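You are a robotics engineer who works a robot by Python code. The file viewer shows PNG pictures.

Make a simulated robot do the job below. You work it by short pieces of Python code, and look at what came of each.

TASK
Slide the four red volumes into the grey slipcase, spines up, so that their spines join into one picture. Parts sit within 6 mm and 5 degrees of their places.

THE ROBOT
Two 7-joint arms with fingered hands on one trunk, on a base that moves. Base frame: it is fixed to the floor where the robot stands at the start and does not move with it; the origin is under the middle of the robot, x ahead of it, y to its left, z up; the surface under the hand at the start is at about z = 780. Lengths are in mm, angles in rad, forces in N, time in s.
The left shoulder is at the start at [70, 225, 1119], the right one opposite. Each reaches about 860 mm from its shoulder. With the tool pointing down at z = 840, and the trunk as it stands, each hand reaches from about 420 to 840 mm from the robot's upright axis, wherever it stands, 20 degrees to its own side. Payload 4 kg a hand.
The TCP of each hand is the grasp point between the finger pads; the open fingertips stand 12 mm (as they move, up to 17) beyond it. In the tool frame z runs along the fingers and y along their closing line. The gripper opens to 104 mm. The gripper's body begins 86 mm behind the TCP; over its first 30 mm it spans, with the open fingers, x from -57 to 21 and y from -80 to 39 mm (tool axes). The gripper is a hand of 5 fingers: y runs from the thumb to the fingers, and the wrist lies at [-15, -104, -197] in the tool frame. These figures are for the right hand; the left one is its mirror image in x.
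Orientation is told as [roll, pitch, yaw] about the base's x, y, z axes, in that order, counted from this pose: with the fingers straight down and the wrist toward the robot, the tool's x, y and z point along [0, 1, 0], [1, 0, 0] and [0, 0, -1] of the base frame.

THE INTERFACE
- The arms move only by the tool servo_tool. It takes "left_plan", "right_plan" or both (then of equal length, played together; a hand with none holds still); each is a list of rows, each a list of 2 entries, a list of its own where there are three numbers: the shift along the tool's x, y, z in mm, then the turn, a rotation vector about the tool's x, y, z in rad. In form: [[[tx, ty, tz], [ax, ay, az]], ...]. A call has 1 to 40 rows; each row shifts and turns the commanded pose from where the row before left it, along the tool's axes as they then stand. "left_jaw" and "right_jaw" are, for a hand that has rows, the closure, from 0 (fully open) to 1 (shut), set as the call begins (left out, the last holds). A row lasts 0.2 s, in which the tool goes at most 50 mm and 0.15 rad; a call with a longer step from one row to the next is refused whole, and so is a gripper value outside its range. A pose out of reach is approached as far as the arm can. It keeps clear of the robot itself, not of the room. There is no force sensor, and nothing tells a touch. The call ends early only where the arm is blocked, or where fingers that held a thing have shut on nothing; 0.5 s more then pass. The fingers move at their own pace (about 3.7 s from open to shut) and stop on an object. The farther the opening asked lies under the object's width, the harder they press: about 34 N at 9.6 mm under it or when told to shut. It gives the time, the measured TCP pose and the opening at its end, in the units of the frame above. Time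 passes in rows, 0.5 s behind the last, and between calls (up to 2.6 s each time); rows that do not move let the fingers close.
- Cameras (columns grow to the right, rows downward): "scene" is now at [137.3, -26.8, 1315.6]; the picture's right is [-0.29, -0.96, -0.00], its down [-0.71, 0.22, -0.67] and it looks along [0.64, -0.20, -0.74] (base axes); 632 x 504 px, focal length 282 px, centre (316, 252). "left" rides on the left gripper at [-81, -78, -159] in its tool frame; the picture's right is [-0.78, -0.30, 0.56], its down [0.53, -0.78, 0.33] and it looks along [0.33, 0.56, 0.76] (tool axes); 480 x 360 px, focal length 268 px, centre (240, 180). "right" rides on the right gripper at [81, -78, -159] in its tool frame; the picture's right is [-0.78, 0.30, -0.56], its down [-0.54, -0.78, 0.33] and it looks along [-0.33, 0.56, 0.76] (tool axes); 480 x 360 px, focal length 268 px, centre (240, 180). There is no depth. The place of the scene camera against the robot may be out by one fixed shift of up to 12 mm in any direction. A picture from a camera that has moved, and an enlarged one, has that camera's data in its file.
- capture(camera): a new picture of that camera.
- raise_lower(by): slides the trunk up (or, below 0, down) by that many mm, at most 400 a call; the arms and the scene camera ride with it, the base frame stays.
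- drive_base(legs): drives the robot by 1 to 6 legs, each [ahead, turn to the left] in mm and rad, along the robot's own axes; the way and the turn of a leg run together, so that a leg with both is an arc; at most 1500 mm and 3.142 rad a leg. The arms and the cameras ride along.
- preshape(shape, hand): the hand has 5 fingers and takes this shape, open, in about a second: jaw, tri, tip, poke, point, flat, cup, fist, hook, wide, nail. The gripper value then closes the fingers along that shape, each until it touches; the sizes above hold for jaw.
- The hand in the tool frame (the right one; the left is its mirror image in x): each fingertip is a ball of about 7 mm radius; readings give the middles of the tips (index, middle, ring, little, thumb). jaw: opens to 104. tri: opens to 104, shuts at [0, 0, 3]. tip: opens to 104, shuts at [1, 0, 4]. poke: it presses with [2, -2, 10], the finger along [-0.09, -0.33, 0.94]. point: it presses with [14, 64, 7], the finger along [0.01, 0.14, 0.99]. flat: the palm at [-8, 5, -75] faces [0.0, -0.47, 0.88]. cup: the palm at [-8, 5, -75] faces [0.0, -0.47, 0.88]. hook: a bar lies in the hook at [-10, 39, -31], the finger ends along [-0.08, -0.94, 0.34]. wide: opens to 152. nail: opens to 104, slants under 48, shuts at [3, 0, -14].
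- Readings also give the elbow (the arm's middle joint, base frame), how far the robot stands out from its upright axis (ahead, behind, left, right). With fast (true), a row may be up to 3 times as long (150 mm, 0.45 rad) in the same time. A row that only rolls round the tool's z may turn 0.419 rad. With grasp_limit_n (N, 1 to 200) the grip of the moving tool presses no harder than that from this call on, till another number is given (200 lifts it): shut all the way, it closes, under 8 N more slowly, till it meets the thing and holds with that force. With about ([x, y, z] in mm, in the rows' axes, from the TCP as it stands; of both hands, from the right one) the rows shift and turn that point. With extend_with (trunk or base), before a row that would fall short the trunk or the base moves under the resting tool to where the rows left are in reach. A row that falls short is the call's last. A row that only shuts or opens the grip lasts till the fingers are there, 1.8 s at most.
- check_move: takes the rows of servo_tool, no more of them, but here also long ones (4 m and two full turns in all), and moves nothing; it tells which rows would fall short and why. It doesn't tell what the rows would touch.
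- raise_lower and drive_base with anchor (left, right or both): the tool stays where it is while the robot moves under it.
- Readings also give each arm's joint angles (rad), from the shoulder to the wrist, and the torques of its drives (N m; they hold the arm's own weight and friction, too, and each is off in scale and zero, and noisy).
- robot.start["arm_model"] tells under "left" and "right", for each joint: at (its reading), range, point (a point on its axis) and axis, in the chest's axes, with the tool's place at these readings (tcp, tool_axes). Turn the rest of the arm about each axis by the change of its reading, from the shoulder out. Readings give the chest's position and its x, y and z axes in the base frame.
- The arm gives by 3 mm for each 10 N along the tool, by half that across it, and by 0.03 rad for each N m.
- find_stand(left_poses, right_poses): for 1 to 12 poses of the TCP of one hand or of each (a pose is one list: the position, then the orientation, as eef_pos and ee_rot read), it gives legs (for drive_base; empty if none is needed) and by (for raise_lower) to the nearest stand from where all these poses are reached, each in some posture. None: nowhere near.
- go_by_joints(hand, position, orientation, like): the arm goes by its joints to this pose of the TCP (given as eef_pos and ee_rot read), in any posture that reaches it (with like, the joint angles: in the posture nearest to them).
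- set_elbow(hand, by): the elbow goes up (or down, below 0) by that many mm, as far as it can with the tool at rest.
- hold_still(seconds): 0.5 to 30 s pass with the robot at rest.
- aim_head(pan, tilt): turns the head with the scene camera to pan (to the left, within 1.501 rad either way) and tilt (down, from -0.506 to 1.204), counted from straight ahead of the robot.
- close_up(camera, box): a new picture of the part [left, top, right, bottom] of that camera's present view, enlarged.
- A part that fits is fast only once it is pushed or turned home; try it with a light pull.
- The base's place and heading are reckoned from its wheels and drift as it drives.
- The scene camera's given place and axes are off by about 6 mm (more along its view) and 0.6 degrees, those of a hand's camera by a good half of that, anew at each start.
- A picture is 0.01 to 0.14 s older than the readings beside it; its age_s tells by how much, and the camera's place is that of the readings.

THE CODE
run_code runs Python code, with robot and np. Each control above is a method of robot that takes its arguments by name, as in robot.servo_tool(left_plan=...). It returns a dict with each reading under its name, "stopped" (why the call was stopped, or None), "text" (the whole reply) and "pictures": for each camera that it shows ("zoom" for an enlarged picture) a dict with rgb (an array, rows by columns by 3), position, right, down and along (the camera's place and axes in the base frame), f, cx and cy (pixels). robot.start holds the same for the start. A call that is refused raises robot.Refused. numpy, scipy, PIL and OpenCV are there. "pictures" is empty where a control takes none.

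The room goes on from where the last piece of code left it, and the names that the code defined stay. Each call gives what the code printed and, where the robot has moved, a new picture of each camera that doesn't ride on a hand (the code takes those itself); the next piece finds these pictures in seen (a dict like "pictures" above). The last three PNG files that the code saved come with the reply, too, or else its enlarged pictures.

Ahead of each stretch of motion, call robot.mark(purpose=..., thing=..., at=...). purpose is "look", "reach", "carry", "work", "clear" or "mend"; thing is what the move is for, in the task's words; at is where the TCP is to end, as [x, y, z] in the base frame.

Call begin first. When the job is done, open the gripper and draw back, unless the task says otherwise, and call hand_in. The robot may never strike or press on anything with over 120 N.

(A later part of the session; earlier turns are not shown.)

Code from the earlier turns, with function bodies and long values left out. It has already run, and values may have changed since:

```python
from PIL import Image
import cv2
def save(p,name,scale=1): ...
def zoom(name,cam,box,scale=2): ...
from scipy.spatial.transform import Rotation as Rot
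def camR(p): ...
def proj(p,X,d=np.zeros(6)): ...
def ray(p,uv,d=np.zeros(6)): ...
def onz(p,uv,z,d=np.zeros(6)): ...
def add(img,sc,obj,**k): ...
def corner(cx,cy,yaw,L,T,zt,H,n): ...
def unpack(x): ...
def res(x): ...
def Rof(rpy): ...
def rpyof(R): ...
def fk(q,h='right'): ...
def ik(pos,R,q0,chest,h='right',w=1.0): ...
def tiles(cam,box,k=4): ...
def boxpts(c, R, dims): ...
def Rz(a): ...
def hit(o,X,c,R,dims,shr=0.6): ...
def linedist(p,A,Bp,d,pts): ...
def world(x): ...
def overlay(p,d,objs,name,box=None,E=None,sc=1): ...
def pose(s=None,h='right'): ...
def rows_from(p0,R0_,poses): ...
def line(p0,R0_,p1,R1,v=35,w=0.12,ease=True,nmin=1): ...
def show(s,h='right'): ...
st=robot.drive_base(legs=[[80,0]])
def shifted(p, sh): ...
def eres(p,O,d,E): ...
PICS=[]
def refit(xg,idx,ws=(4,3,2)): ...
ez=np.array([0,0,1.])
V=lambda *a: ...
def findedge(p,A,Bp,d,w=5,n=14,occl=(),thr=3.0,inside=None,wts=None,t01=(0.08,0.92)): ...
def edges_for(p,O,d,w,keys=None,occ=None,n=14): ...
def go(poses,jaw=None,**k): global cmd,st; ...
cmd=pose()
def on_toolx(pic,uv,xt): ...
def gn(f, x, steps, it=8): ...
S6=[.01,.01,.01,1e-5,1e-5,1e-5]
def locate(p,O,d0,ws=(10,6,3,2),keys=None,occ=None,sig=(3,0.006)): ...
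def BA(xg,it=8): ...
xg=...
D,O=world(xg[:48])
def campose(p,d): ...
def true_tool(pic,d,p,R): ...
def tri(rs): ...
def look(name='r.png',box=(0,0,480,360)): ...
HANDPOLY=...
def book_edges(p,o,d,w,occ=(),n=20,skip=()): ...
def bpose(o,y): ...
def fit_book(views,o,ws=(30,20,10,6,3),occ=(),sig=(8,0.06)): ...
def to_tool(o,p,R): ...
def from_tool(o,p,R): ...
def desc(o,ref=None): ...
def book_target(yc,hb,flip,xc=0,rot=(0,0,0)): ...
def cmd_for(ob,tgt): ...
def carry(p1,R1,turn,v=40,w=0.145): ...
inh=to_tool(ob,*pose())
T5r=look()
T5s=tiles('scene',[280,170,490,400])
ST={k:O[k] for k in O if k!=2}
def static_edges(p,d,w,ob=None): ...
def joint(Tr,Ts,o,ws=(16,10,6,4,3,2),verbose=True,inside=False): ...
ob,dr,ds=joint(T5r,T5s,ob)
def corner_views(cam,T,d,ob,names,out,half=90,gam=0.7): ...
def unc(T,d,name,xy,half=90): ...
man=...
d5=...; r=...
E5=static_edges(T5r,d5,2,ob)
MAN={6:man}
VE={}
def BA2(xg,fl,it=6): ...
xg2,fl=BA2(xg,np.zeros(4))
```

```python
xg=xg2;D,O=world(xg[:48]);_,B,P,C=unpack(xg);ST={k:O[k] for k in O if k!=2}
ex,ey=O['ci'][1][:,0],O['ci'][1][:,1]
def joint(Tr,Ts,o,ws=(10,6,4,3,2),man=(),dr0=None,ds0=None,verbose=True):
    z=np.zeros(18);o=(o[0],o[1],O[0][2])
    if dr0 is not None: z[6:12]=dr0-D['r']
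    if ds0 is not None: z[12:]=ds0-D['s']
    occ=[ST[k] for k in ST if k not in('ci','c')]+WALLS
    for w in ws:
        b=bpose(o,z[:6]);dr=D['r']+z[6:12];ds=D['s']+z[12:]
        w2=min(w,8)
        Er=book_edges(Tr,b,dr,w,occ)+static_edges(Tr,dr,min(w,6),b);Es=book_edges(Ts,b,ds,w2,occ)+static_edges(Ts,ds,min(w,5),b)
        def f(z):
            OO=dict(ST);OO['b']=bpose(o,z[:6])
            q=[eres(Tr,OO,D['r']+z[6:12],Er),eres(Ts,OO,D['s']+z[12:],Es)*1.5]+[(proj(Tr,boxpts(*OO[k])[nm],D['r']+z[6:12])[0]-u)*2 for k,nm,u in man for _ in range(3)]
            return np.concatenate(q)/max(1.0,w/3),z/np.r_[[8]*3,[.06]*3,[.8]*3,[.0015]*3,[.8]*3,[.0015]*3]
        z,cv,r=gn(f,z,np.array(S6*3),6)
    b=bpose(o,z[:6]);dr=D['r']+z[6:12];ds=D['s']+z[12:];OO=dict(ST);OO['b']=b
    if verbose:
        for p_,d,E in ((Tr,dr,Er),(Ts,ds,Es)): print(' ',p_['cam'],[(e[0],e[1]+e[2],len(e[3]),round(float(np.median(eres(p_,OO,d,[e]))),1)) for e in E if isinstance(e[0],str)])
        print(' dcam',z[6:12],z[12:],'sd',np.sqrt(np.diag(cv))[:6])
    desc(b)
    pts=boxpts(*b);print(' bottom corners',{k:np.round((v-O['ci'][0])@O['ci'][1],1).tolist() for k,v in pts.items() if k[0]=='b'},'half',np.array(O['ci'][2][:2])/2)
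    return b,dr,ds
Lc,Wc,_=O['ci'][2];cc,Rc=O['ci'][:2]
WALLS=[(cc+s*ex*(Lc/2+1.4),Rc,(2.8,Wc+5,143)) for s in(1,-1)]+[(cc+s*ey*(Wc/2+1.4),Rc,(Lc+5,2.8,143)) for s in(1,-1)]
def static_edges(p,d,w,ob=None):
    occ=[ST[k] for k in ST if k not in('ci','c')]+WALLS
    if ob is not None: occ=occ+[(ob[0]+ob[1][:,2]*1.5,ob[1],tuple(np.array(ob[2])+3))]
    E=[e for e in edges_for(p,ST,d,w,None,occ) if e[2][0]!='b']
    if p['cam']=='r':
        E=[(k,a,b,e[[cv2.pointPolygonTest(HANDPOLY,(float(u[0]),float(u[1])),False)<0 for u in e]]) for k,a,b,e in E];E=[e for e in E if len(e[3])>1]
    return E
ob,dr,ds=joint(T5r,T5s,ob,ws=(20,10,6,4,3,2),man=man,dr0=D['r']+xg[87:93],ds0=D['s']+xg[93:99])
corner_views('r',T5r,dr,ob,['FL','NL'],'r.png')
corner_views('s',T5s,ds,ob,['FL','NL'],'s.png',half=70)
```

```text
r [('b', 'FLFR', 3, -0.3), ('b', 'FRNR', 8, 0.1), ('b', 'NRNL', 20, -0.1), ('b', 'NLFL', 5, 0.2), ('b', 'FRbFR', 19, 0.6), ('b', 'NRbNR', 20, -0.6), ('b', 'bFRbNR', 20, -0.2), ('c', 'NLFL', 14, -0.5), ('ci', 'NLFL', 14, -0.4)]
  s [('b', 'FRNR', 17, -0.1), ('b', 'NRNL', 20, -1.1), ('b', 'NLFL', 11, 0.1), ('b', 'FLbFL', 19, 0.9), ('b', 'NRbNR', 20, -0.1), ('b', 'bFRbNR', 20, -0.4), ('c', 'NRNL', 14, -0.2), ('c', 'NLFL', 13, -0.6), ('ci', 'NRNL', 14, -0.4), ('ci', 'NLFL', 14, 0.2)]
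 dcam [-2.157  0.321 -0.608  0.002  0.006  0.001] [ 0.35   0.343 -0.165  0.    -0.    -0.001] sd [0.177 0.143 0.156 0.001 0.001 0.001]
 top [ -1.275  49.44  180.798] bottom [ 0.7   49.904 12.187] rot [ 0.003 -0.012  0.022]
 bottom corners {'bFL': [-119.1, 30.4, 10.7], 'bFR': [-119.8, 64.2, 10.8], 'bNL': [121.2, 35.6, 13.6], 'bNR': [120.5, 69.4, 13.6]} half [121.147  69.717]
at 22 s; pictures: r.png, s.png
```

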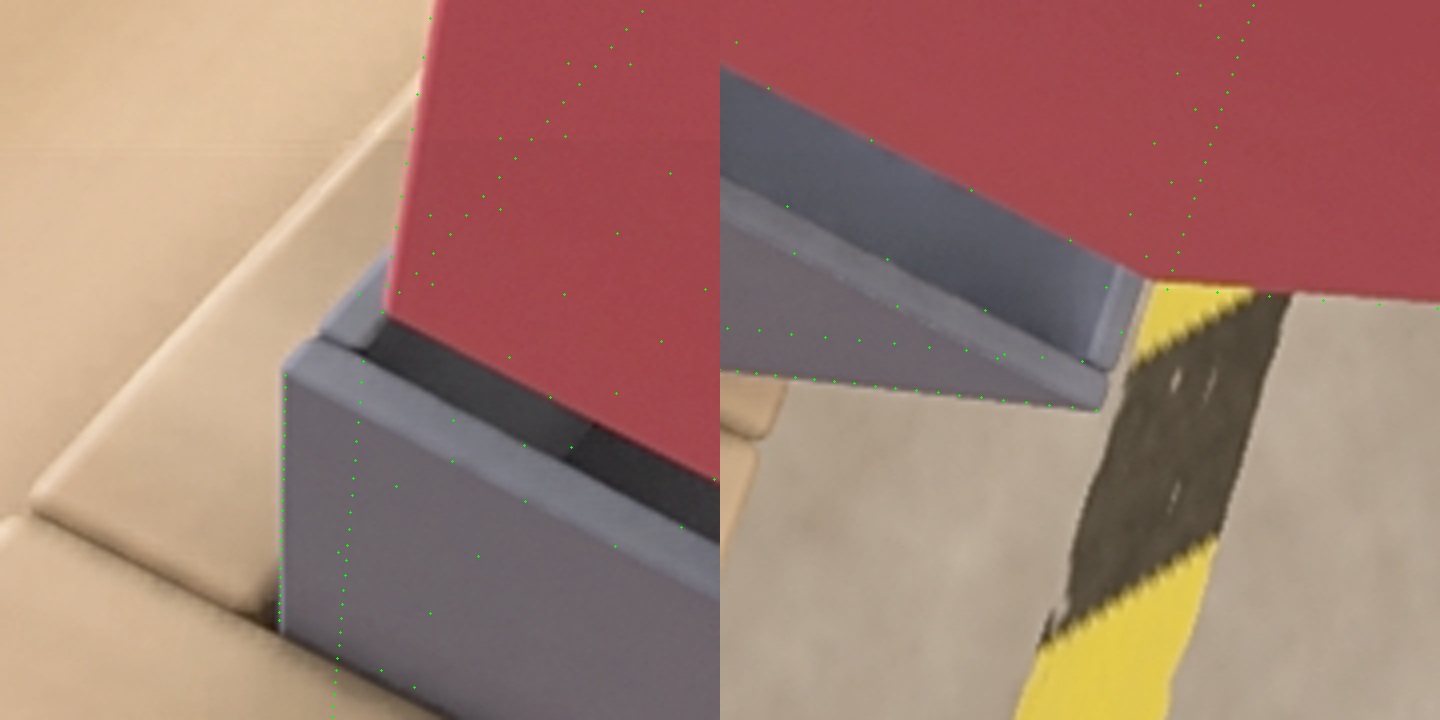

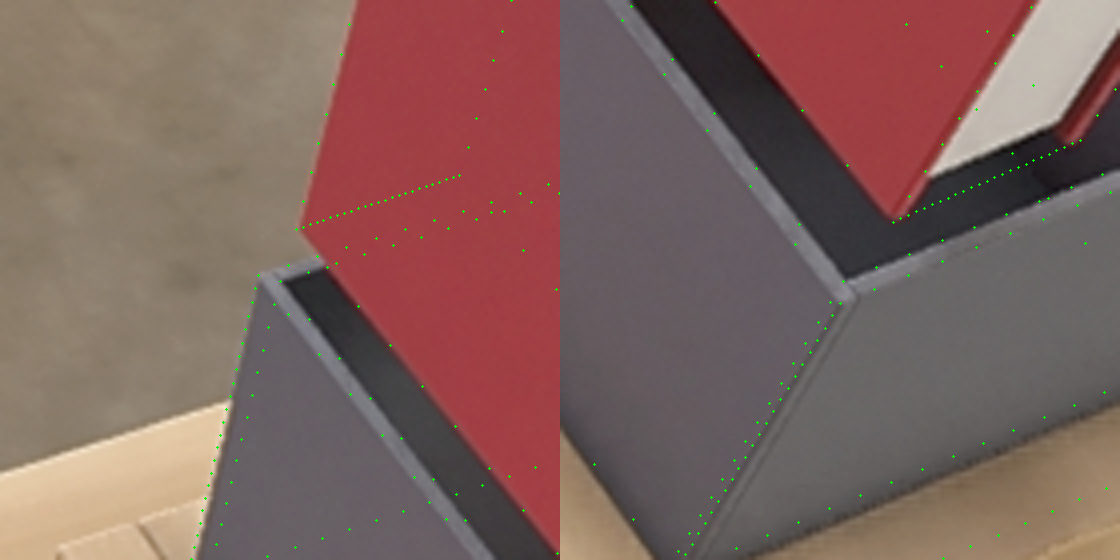

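```python
BD=(239.6,33.75,168.2)
for k in range(6): O[k]=(O[k][0],O[k][1],O[k][2])
import inspect
def joint(Tr,Ts,o,ws=(16,10,6,4,3,2),man=(),dr0=None,ds0=None,verbose=True):
    z=np.zeros(20);o=(o[0],o[1],BD)
    if dr0 is not None: z[6:12]=dr0-D['r']
    if ds0 is not None: z[12:18]=ds0-D['s']
    occ=[ST[k] for k in ST if k not in('ci','c')]+WALLS
    def bk(z):
        b=bpose(o,z[:6]);return (b[0],b[1],(BD[0]+z[18],BD[1],BD[2]+z[19]))
    for w in ws:
        b=bk(z);dr=D['r']+z[6:12];ds=D['s']+z[12:18]
        w2=min(w,8)
        Er=book_edges(Tr,b,dr,w,occ)+static_edges(Tr,dr,min(w,10),b);Es=book_edges(Ts,b,ds,w2,occ)+static_edges(Ts,ds,min(w,6),b)
        def f(z):
            OO=dict(ST);OO['b']=bk(z)
            q=[eres(Tr,OO,D['r']+z[6:12],Er),eres(Ts,OO,D['s']+z[12:18],Es)*1.5]+[(proj(Tr,boxpts(*OO[k])[nm],D['r']+z[6:12])[0]-u)*2 for k,nm,u in man for _ in range(3)]
            return np.concatenate(q)/max(1.0,w/3),z/np.r_[[8]*3,[.06]*3,[1]*3,[.002]*3,[1]*3,[.002]*3,.3,.3]
        z,cv,r=gn(f,z,np.array(S6*3+[.01,.01]),6)
    b=bk(z);dr=D['r']+z[6:12];ds=D['s']+z[12:18];OO=dict(ST);OO['b']=b
    if verbose:
        for p_,d,E in ((Tr,dr,Er),(Ts,ds,Es)): print(' ',p_['cam'],[(e[0],e[1]+e[2],len(e[3]),round(float(np.median(eres(p_,OO,d,[e]))),1)) for e in E if isinstance(e[0],str)])
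        print(' dcam',z[6:12],z[12:18],'dims',np.array(b[2]))
    desc(b)
    pts=boxpts(*b);print(' bottom corners',{k:np.round((v-O['ci'][0])@O['ci'][1],1).tolist() for k,v in pts.items() if k[0]=='b'},'half',np.array(O['ci'][2][:2])/2)
    return b,dr,ds
ob,dr,ds=joint(T5r,T5s,ob,ws=(6,4,3,2),man=man,dr0=dr,ds0=ds)
def relpose(o):
    M=Rc.T@o[1];flip=M[0,0]<0
    if flip: M=M@Rz(np.pi)
    return (o[0]-o[1][:,2]*o[2][2]-cc)@Rc,Rot.from_matrix(M).as_rotvec(),flip
def book_target(yc,hb,flip,xc=0,rot=(0,0,0)):
    Rb=Rc@Rot.from_rotvec(rot).as_matrix()@(Rz(np.pi) if flip else np.eye(3))
    return (cc+Rc@np.array([xc,yc,hb])+Rb[:,2]*ob[2][2],Rb,ob[2])
bt,rv,flip=relpose(ob)
tg=book_target(48,4.5,True,0,(0,rv[1],0));p1,R1=cmd_for(ob,tg);print(p1-cmd[0])
go(line(*cmd,p1,R1,nmin=3));show(st)
def both():
    return tiles('right',[0,40,400,360]),tiles('scene',[280,170,490,400])
Tr,Ts=both()
ob,dr,ds=joint(Tr,Ts,tg)
corner_views('r',Tr,dr,ob,['FL','NL'],'r.png')
corner_views('s',Ts,ds,ob,['FL','NL'],'s.png',half=70)
```

```text
r [('b', 'FLFR', 3, -0.1), ('b', 'FRNR', 11, -0.7), ('b', 'NRNL', 20, -0.1), ('b', 'NLFL', 5, -0.3), ('b', 'FRbFR', 19, 0.4), ('b', 'NRbNR', 18, -0.6), ('b', 'bFRbNR', 20, -0.2), ('c', 'NLFL', 14, -0.6), ('ci', 'NLFL', 14, -0.5)]
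  s [('b', 'FRNR', 17, -0.1), ('b', 'NRNL', 20, -0.7), ('b', 'NLFL', 12, 0.3), ('b', 'FLbFL', 20, -0.2), ('b', 'NRbNR', 20, -0.1), ('b', 'bFRbNR', 20, -0.4), ('c', 'NRNL', 14, -0.0), ('c', 'NLFL', 10, -0.7), ('ci', 'NRNL', 14, -0.2), ('ci', 'NLFL', 14, 0.0)]
 dcam [-1.806  1.072 -0.455  0.004  0.005  0.001] [ 0.571  0.631  0.104  0.001 -0.    -0.001] dims [239.312  33.75  169.255]
 top [ -1.403  50.16  181.341] bottom [ 0.881 49.959 12.102] rot [-0.001 -0.013  0.024]
 bottom corners {'bFL': [-118.3, 30.3, 10.5], 'bFR': [-119.1, 64.0, 10.5], 'bNL': [120.9, 35.9, 13.7], 'bNR': [120.1, 69.7, 13.7]} half [121.147  69.717]
[-0.673 -2.305 -7.601]
cmd [ 576.356 -396.795 1106.173] meas-cmd [ 0.644  0.995 -0.673] rot err [ 0.002  0.001 -0.   ]
stopped None t 23.1
  right_eef_pos [577.0, -395.8, 1105.5]
  right_ee_rot [-0.027, 0.002, -1.475]
  right_grip_width 24.8
  right_fingertips [[6.9, 22.9, 3.5], [-9.4, 22.1, 3.9], [-27.7, 22.4, 1.7], [-42.1, 17.8, -11.5], [0.3, -20.8, 2.7]]
  right_joint angles [1.559, 1.052, -1.59, 1.868, 1.059, -1.97, 2.185]
  right_joint torques [14.41, 0.95, 10.39, -0.37, -1.76, -1.4, 0.18]
  right_elbow [327.5, -501.7, 1312.3]
  chest position [80.2, -1.7, 1317.3]
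  robot x, y, heading [81.8, -0.9, 0.001]
  r [('b', 'FLFR', 4, -0.2), ('b', 'FRNR', 12, -0.9), ('b', 'NRNL', 20, -0.1), ('b', 'NLFL', 5, -0.7), ('b', 'FRbFR', 17, 0.4), ('b', 'NRbNR', 18, -0.5), ('b', 'bFRbNR', 20, -0.2), ('c', 'NLFL', 14, -0.4), ('ci', 'NLFL', 14, -0.0)]
  s [('b', 'FRNR', 18, -0.2), ('b', 'NRNL', 20, -0.8), ('b', 'NLFL', 11, 0.1), ('b', 'FLbFL', 20, -0.4), ('b', 'NRbNR', 20, -0.3), ('b', 'bFRbNR', 20, -0.3), ('c', 'NRNL', 14, -0.0), ('c', 'NLFL', 9, -0.7), ('ci', 'NRNL', 14, -0.2), ('ci', 'NLFL', 14, 0.1)]
 dcam [-2.388  1.267  0.949  0.004  0.004  0.   ] [ 0.332  0.617  0.058  0.001 -0.    -0.001] dims [239.684  33.75  169.316]
 top [ -2.358  49.489 173.891] bottom [-0.298 49.035  4.588] rot [-0.003 -0.012  0.001]
 bottom corners {'bFL': [-120.1, 32.0, 3.2], 'bFR': [-120.2, 65.8, 3.1], 'bNL': [119.6, 32.3, 6.1], 'bNR': [119.5, 66.1, 6.0]} half [121.147  69.717]
at 23 s; pictures: scene, r.png, s.png
```

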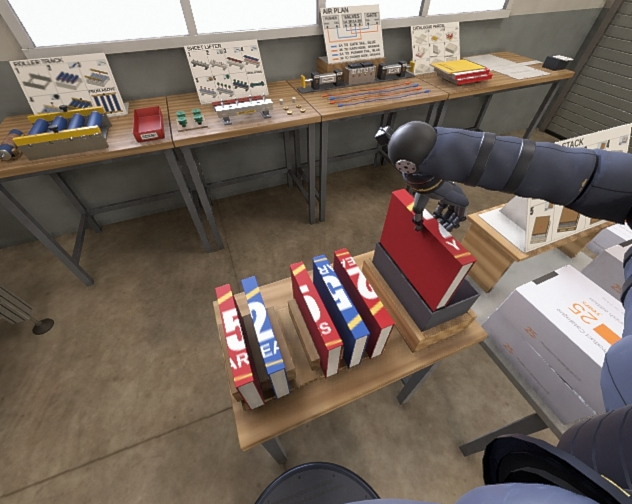

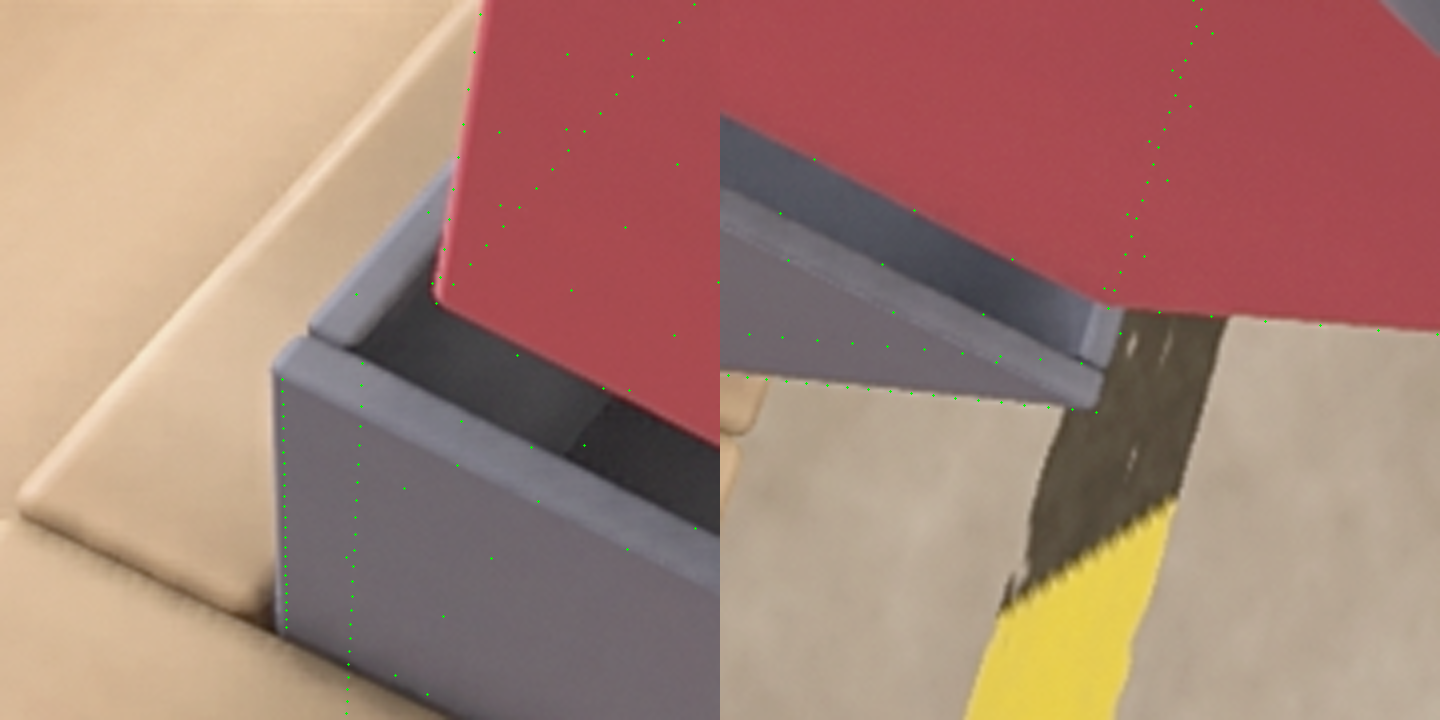

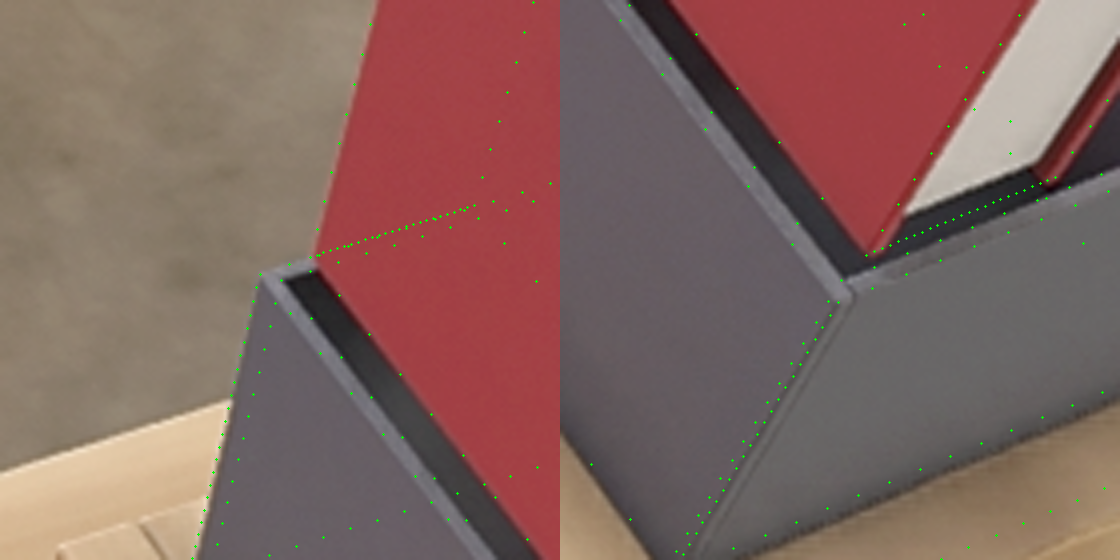

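```python
BD=(239.6,33.75,169.0)
p0,R0c=cmd
go([(p0+0.6*ex-h*ez,R0c) for h in (2,5,8,12,17,23)]);show(st)
Tr,Ts=both()
ob,dr,ds=joint(Tr,Ts,(ob[0]+0.6*ex-23*ez,ob[1],ob[2]))
overlay(Ts,ds,[ob,O['ci']],'s.png',[1450,700,1960,1350],sc=1.5)
```

```text
cmd [ 576.954 -396.742 1083.173] meas-cmd [-0.554  0.742  0.727] rot err [ 0.003 -0.002 -0.002]
stopped None t 24.7
  right_eef_pos [576.4, -396.0, 1083.9]
  right_ee_rot [-0.024, 0.002, -1.477]
  right_grip_width 24.8
  right_fingertips [[6.9, 22.9, 3.5], [-9.4, 22.1, 3.9], [-26.7, 22.2, 0.0], [-40.0, 18.1, -12.0], [1.4, -20.8, 3.0]]
  right_joint angles [1.574, 1.052, -1.681, 1.864, 1.056, -1.902, 2.222]
  right_joint torques [14.17, 0.79, 10.12, -0.2, -1.64, -1.56, 0.24]
  right_elbow [328.8, -504.2, 1314.7]
  chest position [80.2, -1.7, 1317.6]
  robot x, y, heading [81.8, -0.9, 0.001]
  r [('b', 'FLFR', 5, 0.0), ('b', 'FRNR', 11, -0.8), ('b', 'NRNL', 20, -0.1), ('b', 'NLFL', 5, -0.6), ('b', 'FRbFR', 20, 0.2), ('b', 'NRbNR', 17, -0.6), ('b', 'bFRbNR', 19, -0.3), ('c', 'NLFL', 14, -0.1), ('ci', 'NLFL', 14, 0.1)]
  s [('b', 'FRNR', 16, -0.3), ('b', 'NRNL', 20, -0.3), ('b', 'NLFL', 11, 0.2), ('b', 'FLbFL', 18, -0.4), ('b', 'NRbNR', 20, -0.2), ('c', 'NRNL', 14, -0.1), ('c', 'NLFL', 9, -0.8), ('ci', 'NRNL', 10, -0.2), ('ci', 'NLFL', 14, -0.0)]
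 dcam [-0.52   2.066 -0.519  0.004  0.004  0.001] [ 0.503  0.326 -0.047  0.    -0.    -0.001] dims [239.774  33.75  169.302]
 top [ -2.423  47.931 152.001] bottom [ -0.627  47.271 -17.29 ] rot [-0.004 -0.011 -0.02 ]
 bottom corners {'bFL': [-120.8, 32.8, -18.5], 'bFR': [-120.1, 66.6, -18.6], 'bNL': [118.9, 28.0, -15.9], 'bNR': [119.6, 61.7, -16.1]} half [121.147  69.717]
at 25 s; pictures: scene, s.png
```

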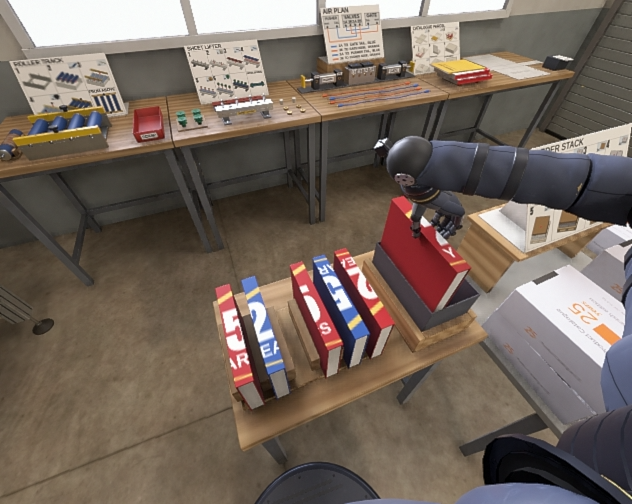

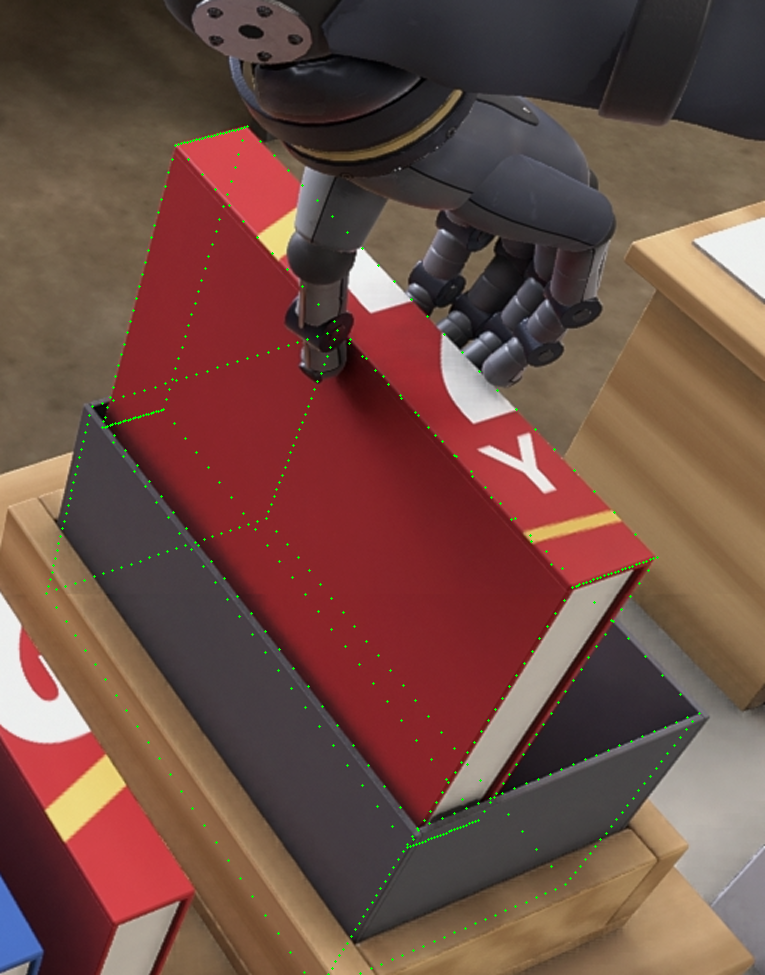

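```python
def slide(ob,tg,v=22,early=0.45):
    p1,R1=cmd_for(ob,tg);p0,R0_=cmd;rv=Rot.from_matrix(R0_.T@R1).as_rotvec()
    n=max(1,int(np.ceil(abs(p1[2]-p0[2])/v-2.3)))
    sp=np.r_[.35,.7,np.ones(n),.65,.4,.2,.1];s=np.cumsum(sp)/sp.sum();out=[]
    for a in s:
        u=min(1,a/early);q=p0+(p1-p0)*u;q[2]=p0[2]+(p1[2]-p0[2])*a
        out.append((q,R0_@Rot.from_rotvec(rv*u).as_matrix()))
    return out
robot.mark(purpose='carry',thing='red volume with the Y',at=[578,-390,957])
tg=book_target(54,-141,True,0,(0.003,0,-0.010))
go(slide(ob,tg));show(st)
Tr,Ts=both()
ob,dr,ds=joint(Tr,Ts,book_target(52.8,-141,True))
overlay(Ts,ds,[ob,O['ci']],'s.png',[1450,700,1960,1350],sc=1.5);overlay(Tr,dr,[ob,O['ci']],'r.png',sc=0.6)
```

```text
cmd [ 578.79  -390.929  959.457] meas-cmd [ 0.91   0.429 -0.557] rot err [-0.004 -0.005 -0.002]
stopped None t 27.0
  right_eef_pos [579.7, -390.5, 958.9]
  right_ee_rot [-0.032, 0.002, -1.467]
  right_grip_width 24.8
  right_fingertips [[6.5, 22.2, 4.2], [-9.4, 22.1, 3.9], [-26.7, 22.2, 0.0], [-42.0, 19.4, -12.1], [-0.3, -21.3, 3.0]]
  right_joint angles [1.365, 0.965, -1.784, 1.742, 0.929, -1.682, 2.335]
  right_joint torques [14.82, 1.47, 9.41, 0.45, -1.27, -1.19, 0.24]
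  right_elbow [347.6, -484.6, 1272.0]
  chest position [80.3, -2.1, 1315.9]
  robot x, y, heading [81.8, -0.9, 0.001]
  r [('b', 'FLFR', 4, 0.0), ('b', 'FRNR', 11, 0.0), ('b', 'NRNL', 20, 0.0), ('b', 'NLFL', 5, -0.2), ('b', 'FRbFR', 4, 0.1), ('c', 'FRNR', 8, -0.2), ('c', 'NLFL', 2, -0.3), ('ci', 'FLFR', 9, -0.1), ('ci', 'FRNR', 8, 0.3)]
  s [('b', 'FRNR', 3, -1.4), ('b', 'NRNL', 6, -0.4), ('b', 'NLFL', 8, 0.8), ('b', 'FLbFL', 3, 0.8), ('b', 'NRbNR', 7, -0.2), ('c', 'FRNR', 5, 0.3), ('c', 'NRNL', 14, -0.1), ('ci', 'FRNR', 10, 0.2), ('ci', 'NRNL', 11, -0.2)]
 dcam [ 1.131  0.423  1.215 -0.     0.002 -0.001] [-0.614  0.776  0.025  0.001  0.001 -0.002] dims [239.411  33.75  169.   ]
 top [-3.058 53.367 30.541] bottom [   1.278   62.796 -138.14 ] rot [ 0.056 -0.026  0.011]
 bottom corners {'bFL': [-118.2, 44.7, -142.2], 'bFR': [-118.6, 78.4, -140.3], 'bNL': [121.1, 47.2, -135.9], 'bNR': [120.7, 80.9, -134.1]} half [121.147  69.717]
at 27 s; pictures: scene, s.png, r.png
```

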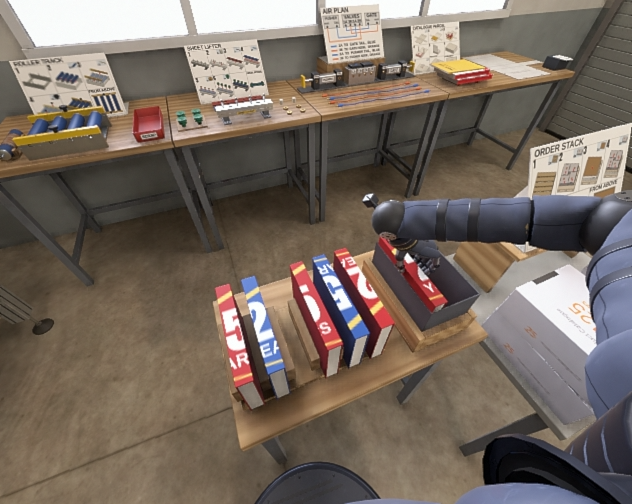

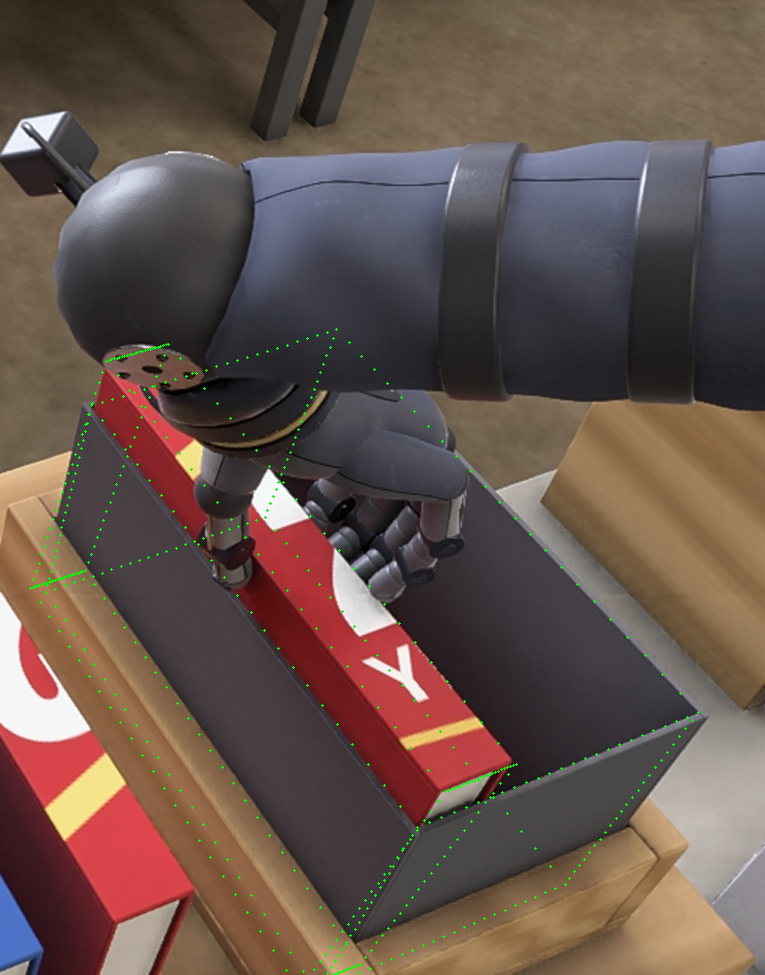

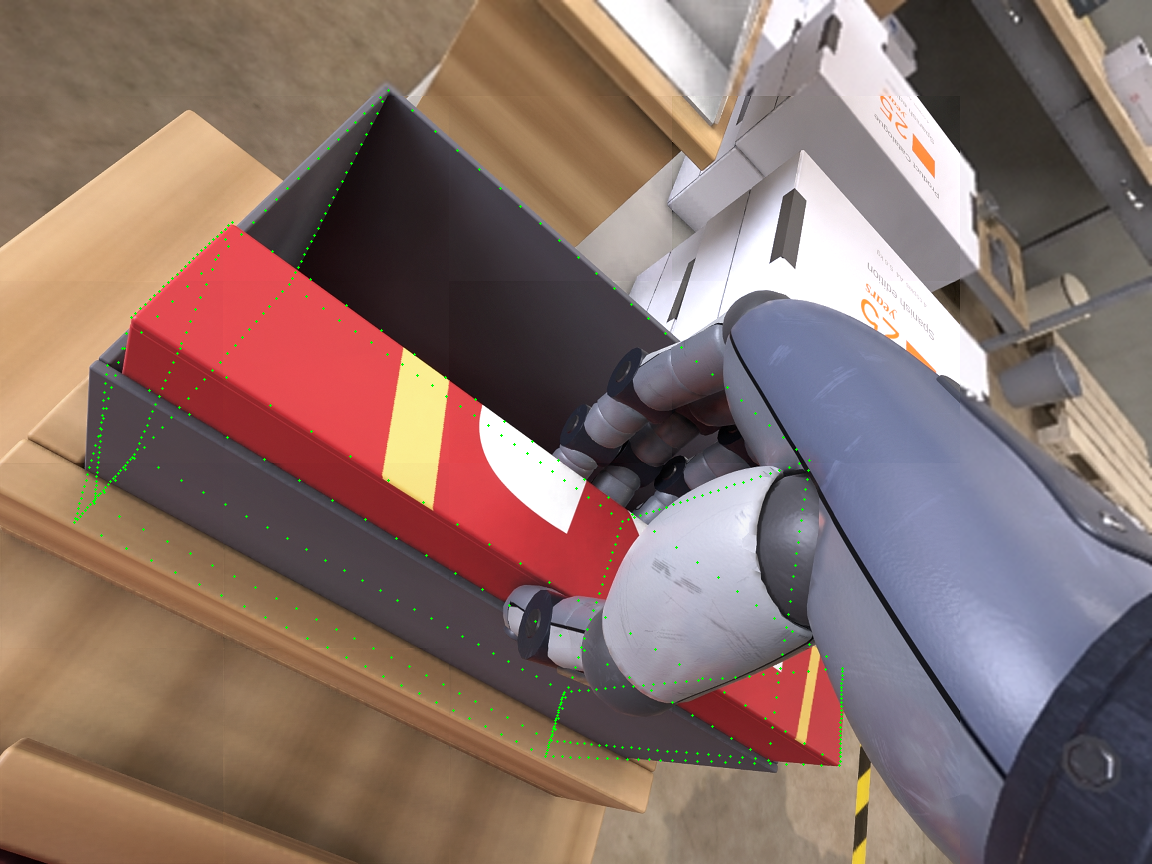

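```python
def joint(Tr,Ts,o,ws=(16,10,6,4,3,2),man=(),dr0=None,ds0=None,verbose=True,srot=(.06,.06,.06),spos=8):
    z=np.zeros(20);o=(o[0],o[1],BD)
    if dr0 is not None: z[6:12]=dr0-D['r']
    if ds0 is not None: z[12:18]=ds0-D['s']
    occ=[ST[k] for k in ST if k not in('ci','c')]+WALLS
    def bk(z):
        b=bpose(o,z[:6]);return (b[0],b[1],(BD[0]+z[18],BD[1],BD[2]+z[19]))
    for w in ws:
        b=bk(z);dr=D['r']+z[6:12];ds=D['s']+z[12:18]
        w2=min(w,8)
        Er=book_edges(Tr,b,dr,w,occ,n=40)+static_edges(Tr,dr,min(w,10),b);Es=book_edges(Ts,b,ds,w2,occ,n=30)+static_edges(Ts,ds,min(w,6),b)
        def f(z):
            OO=dict(ST);OO['b']=bk(z)
            q=[eres(Tr,OO,D['r']+z[6:12],Er),eres(Ts,OO,D['s']+z[12:18],Es)*1.5]+[(proj(Tr,boxpts(*OO[k])[nm],D['r']+z[6:12])[0]-u)*2 for k,nm,u in man for _ in range(3)]
            return np.concatenate(q)/max(1.0,w/3),z/np.r_[[spos]*3,srot,[1]*3,[.002]*3,[1]*3,[.002]*3,.3,.3]
        z,cv,r=gn(f,z,np.array(S6*3+[.01,.01]),6)
    b=bk(z);dr=D['r']+z[6:12];ds=D['s']+z[12:18];OO=dict(ST);OO['b']=b
    if verbose:
        for p_,d,E in ((Tr,dr,Er),(Ts,ds,Es)): print(' ',p_['cam'],[(e[0],e[1]+e[2],len(e[3]),round(float(np.median(eres(p_,OO,d,[e]))),1)) for e in E if isinstance(e[0],str)])
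        print(' dcam',z[6:12],z[12:18],'dims',np.array(b[2]))
    desc(b)
    pts=boxpts(*b);print(' bottom corners',{k:np.round((v-O['ci'][0])@O['ci'][1],1).tolist() for k,v in pts.items() if k[0]=='b'},'half',np.array(O['ci'][2][:2])/2)
    return b,dr,ds
ob,dr,ds=joint(Tr,Ts,book_target(52,-141,True),srot=(.002,.003,.03))
corner_views('r',Tr,dr,ob,['FL','NL'],'r.png')
corner_views('s',Ts,ds,ob,['FL',boxpts(*ob)['FR']],'s.png',half=70)
```

```text
r [('b', 'FLFR', 8, -0.1), ('b', 'FRNR', 22, -0.5), ('b', 'NRNL', 40, -0.0), ('b', 'NLFL', 9, -0.8), ('b', 'FRbFR', 6, 0.5), ('b', 'NRbNR', 6, -0.7), ('c', 'FRNR', 8, -0.1), ('ci', 'FLFR', 9, 0.0), ('ci', 'FRNR', 8, 0.5)]
  s [('b', 'FRNR', 26, -0.2), ('b', 'NRNL', 5, -1.4), ('b', 'NLFL', 10, -0.3), ('b', 'FLbFL', 5, -0.2), ('b', 'NRbNR', 5, -0.8), ('c', 'FRNR', 5, 0.2), ('c', 'NRNL', 14, -0.1), ('ci', 'FRNR', 10, 0.1), ('ci', 'NRNL', 11, -0.2)]
 dcam [ 1.429  1.731 -0.806  0.     0.002 -0.   ] [-0.597  0.726 -0.027  0.001  0.001 -0.002] dims [239.732  33.75  169.   ]
 top [-2.609 54.837 30.581] bottom [  -1.776   54.186 -138.416] rot [-0.004 -0.005 -0.   ]
 bottom corners {'bFL': [-121.6, 37.3, -138.9], 'bFR': [-121.6, 71.1, -139.1], 'bNL': [118.1, 37.3, -137.8], 'bNR': [118.1, 71.1, -137.9]} half [121.147  69.717]
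at 27 s; pictures: r.png, s.png
```

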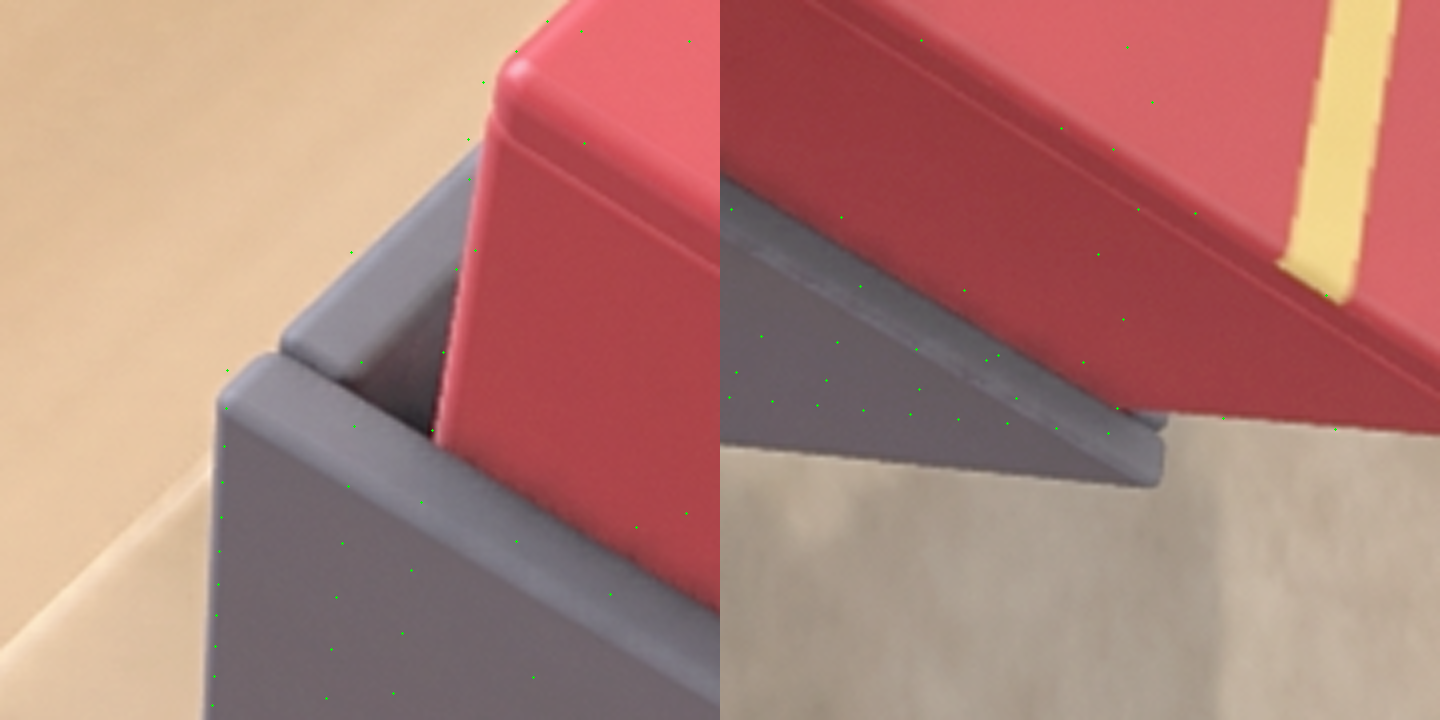

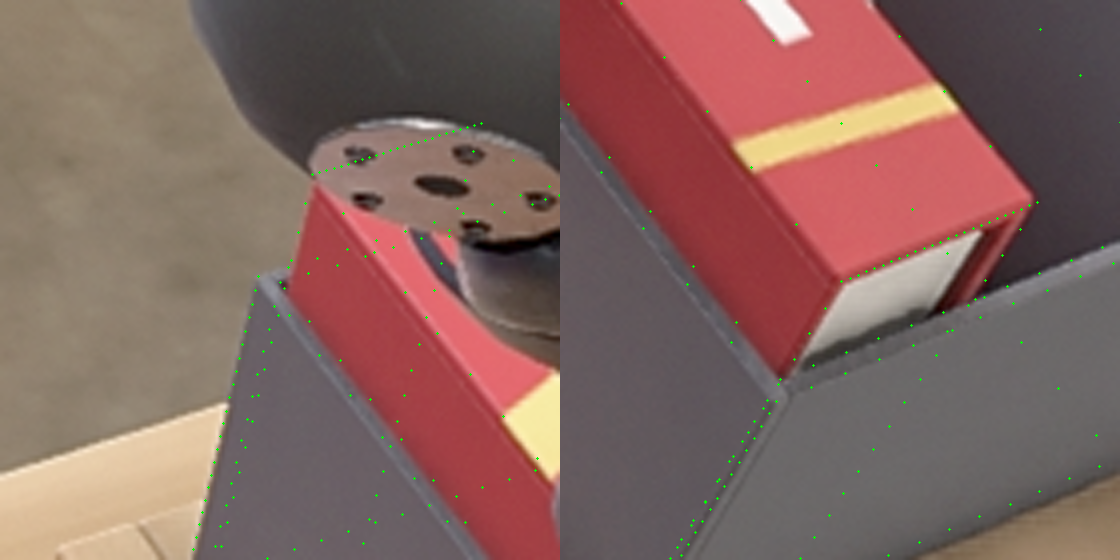

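```python
p0,R0c=cmd
go([(p0+0.6*ex-3*ez,R0c),(p0+1.0*ex-5.5*ez,R0c),(p0+1.0*ex-7*ez,R0c)]);show(st)
robot.mark(purpose='clear',thing='red volume with the Y',at=[580,-391,1000])
go([cmd],jaw=0.57);show(st)
Tr,Ts=both()
ob,dr,ds=joint(Tr,Ts,book_target(53,-143.7,True,-1),srot=(.002,.003,.02),spos=3)
overlay(Tr,dr,[ob,O['ci']],'r.png',sc=0.6)
```

```text
cmd [ 579.786 -390.841  952.457] meas-cmd [0.114 0.241 5.243] rot err [-0.005 -0.006 -0.002]
stopped None t 27.8
  right_eef_pos [579.9, -390.6, 957.7]
  right_ee_rot [-0.031, 0.001, -1.467]
  right_grip_width 25.5
  right_fingertips [[6.5, 22.2, 4.2], [-11.0, 22.0, 3.9], [-26.7, 22.2, 0.0], [-42.0, 19.4, -12.1], [-0.3, -21.3, 3.0]]
  right_joint angles [1.356, 0.958, -1.784, 1.728, 0.922, -1.676, 2.335]
  right_joint torques [11.45, 1.29, 6.93, 0.01, -0.59, -0.29, 0.19]
  right_elbow [349.0, -483.4, 1266.7]
  chest position [79.6, -0.8, 1315.6]
  robot x, y, heading [81.8, -0.9, 0.001]
cmd [ 579.786 -390.841  952.457] meas-cmd [ 0.714  1.641 -0.757] rot err [-0.004 -0.005 -0.002]
stopped None t 29.6
  right_eef_pos [580.5, -389.2, 951.7]
  right_ee_rot [-0.032, 0.002, -1.467]
  right_grip_width 44.4
  right_fingertips [[6.3, 30.4, 3.5], [-10.3, 30.5, 3.8], [-27.1, 29.7, -0.2], [-41.8, 32.4, -11.6], [0.0, -30.1, 3.2]]
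  right_joint angles [1.347, 0.955, -1.784, 1.719, 0.92, -1.665, 2.335]
  right_joint torques [11.55, 2.03, 6.45, -0.18, -0.67, -0.61, 0.13]
  right_elbow [346.7, -483.5, 1264.6]
  chest position [79.7, -0.6, 1315.5]
  robot x, y, heading [81.8, -0.9, 0.001]
  r [('b', 'FRNR', 16, -0.4), ('b', 'NRNL', 40, -0.0), ('b', 'NLFL', 9, -0.5), ('b', 'FRbFR', 6, 0.1), ('b', 'NRbNR', 6, -1.2), ('c', 'FRNR', 8, -0.2), ('c', 'NLFL', 9, -0.1), ('ci', 'FLFR', 8, -0.0), ('ci', 'FRNR', 8, 0.5)]
  s [('b', 'FRNR', 25, -0.2), ('b', 'NRNL', 9, -0.3), ('b', 'NLFL', 10, 0.1), ('b', 'FLbFL', 5, -0.2), ('b', 'NRbNR', 4, 0.0), ('c', 'FRNR', 4, 0.2), ('c', 'NRNL', 14, -0.1), ('ci', 'FRNR', 10, 0.1), ('ci', 'NRNL', 11, -0.3)]
 dcam [ 0.209  1.759 -1.615  0.001  0.001 -0.001] [-0.867  0.897  0.017  0.001  0.001 -0.002] dims [239.772  33.75  169.   ]
 top [-1.322 53.927 27.283] bottom [  -1.026   53.547 -141.716] rot [-0.002 -0.002 -0.001]
 bottom corners {'bFL': [-120.9, 36.8, -141.9], 'bFR': [-120.9, 70.6, -142.0], 'bNL': [118.8, 36.5, -141.5], 'bNR': [118.9, 70.3, -141.5]} half [121.147  69.717]
at 30 s; pictures: scene, r.png
```

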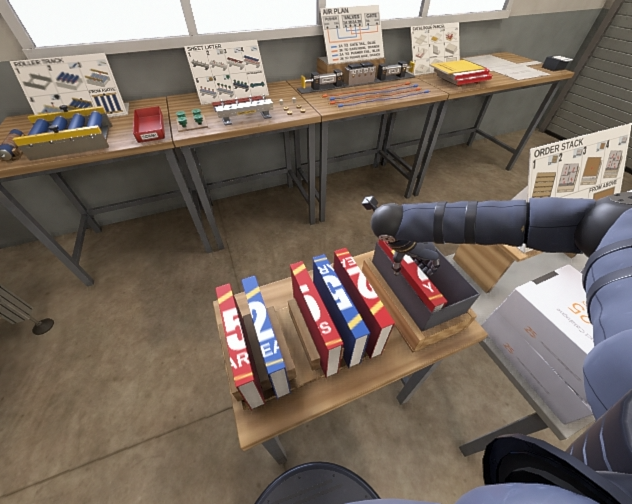

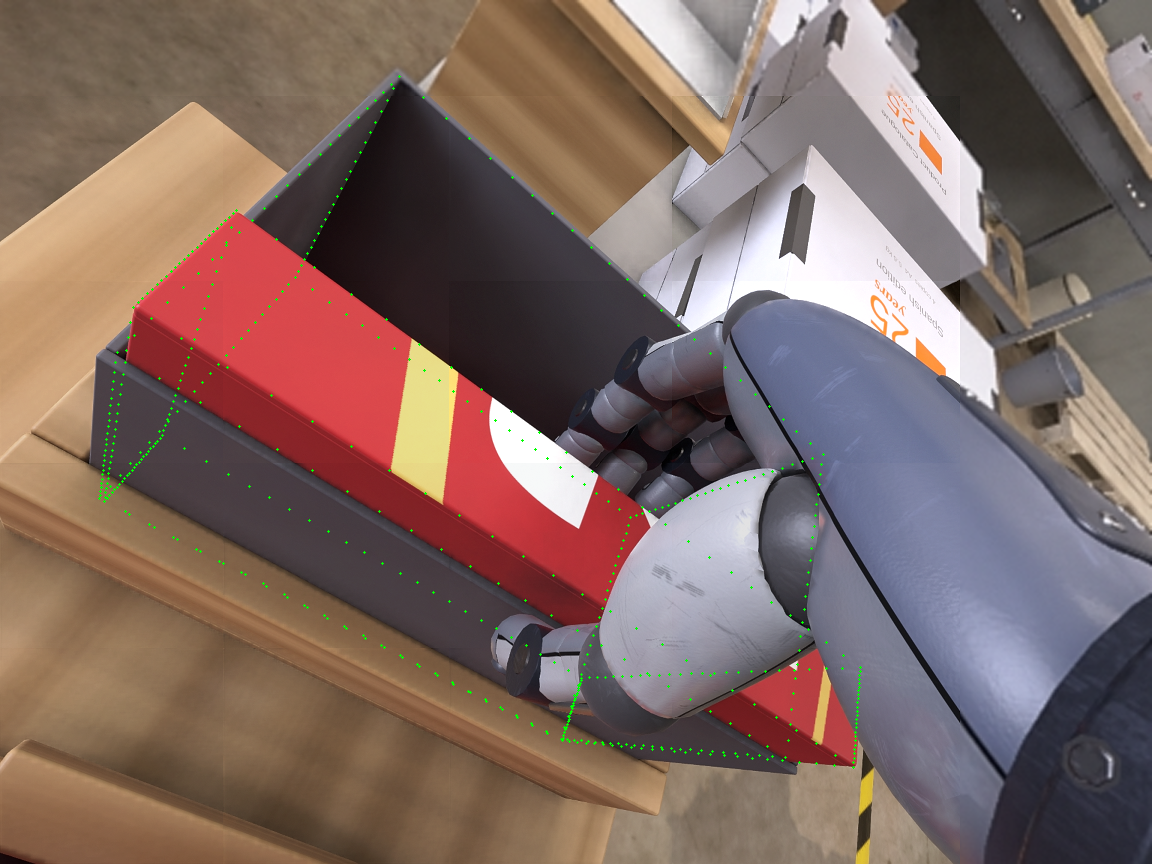

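```python
ST['Y']=ob
yaw0=0.087
RP=Rof([0,0,yaw0+np.pi/2]);RM=Rof([0,0,yaw0-np.pi/2])
def hop(p1,R1,ztop,v=42,turn=0):
    p0,R0_=cmd;rv=Rot.from_matrix(R0_.T@R1).as_rotvec();out=[]
    dz=ztop-p0[2]
    for f in (0.18,0.48,0.78): out.append((p0+ez*dz*f,R0_))
    n=max(1,int(np.ceil(np.linalg.norm((p1-p0)[:2])/v-2.2)))
    sp=np.r_[.25,.7,np.ones(n),.7,.4,.15];s=np.cumsum(sp)/sp.sum()
    for i,a in enumerate(s):
        q=p0+(p1-p0)*a;u=np.clip((a-0.7)/0.3,0,1);q[2]=ztop+(p1[2]-ztop)*u*u-(0.04*dz if i==0 else 0)
        out.append((q,R0_@Rot.from_rotvec(rv*a).as_matrix()))
    return out
GT=V(-1.5,1.7,-9.5)
def grasp_pose(k,R): return O[k][0]-R@GT
g=grasp_pose(5,RM)
robot.mark(purpose='reach',thing='red volume with the 2 and EA',at=[float(v) for v in g])
go(hop(g+38*ez,RM,1003),jaw=0.60);show(st)
def aim(k):
    global Tr,Ts,inh
    Tr=tiles('right',[0,0,400,360])
    d=D['r'].copy()
    for w in (24,14,8,5,3):
        E=[e for e in static_edges(Tr,d,w) if not isinstance(e[0],str)]
        d,cv,r=gn(lambda d:(eres(Tr,ST,d,E)/max(1,w/3),(d-D['r'])/np.r_[[1.2]*3,[.002]*3]),d,np.array(S6),5)
    pt,Rt=true_tool(Tr,d,*pose());inh=to_tool(O[k],pt,Rt)
    M=inh[1];print(' fit',np.median(np.abs(r)),len(r),d-D['r'],'book in tool',inh[0],'tool rpy',rpyof(Rt))
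    overlay(Tr,d,list(ST.values()),'r.png',sc=0.6)
    return pt,Rt
pt,Rt=aim(5)
Ts=tiles('scene',[280,170,490,400]);ds,E,m,n=locate(Ts,ST,D['s'],ws=(6,3,2),keys=[0,1,3,4,5]);print(ds-D['s'],m)
overlay(Ts,ds,[ST['Y'],O['ci']],'s.png',[1450,850,1960,1350],sc=2)
```

```text
cmd [ 565.948 -251.232  990.575] meas-cmd [ 2.452  1.132 -0.975] rot err [ 0.    -0.002  0.004]
stopped None t 31.9
  right_eef_pos [568.4, -250.1, 989.6]
  right_ee_rot [0.002, 0.0, -1.48]
  right_grip_width 40.9
  right_fingertips [[5.2, 27.4, 3.6], [-11.7, 26.7, 3.3], [-27.3, 27.3, 0.4], [-42.8, 30.3, -12.2], [-0.8, -29.8, 3.2]]
  right_joint angles [1.372, 0.689, -1.719, 1.833, 1.045, -1.922, 2.641]
  right_joint torques [12.9, 1.7, 6.71, 0.19, -0.48, -0.72, 0.14]
  right_elbow [410.5, -419.8, 1262.7]
  chest position [79.7, -0.5, 1315.5]
  robot x, y, heading [81.8, -0.9, 0.001]
 fit 0.17422696056067366 72 [ 0.204  3.042 -0.617  0.     0.    -0.   ] book in tool [-2.525  5.228 27.104] tool rpy [ 0.002 -0.    -1.48 ]
[ 0.585  0.192  0.077  0.    -0.     0.   ] 0.11565828047118387
at 32 s; pictures: scene, r.png, s.png
```

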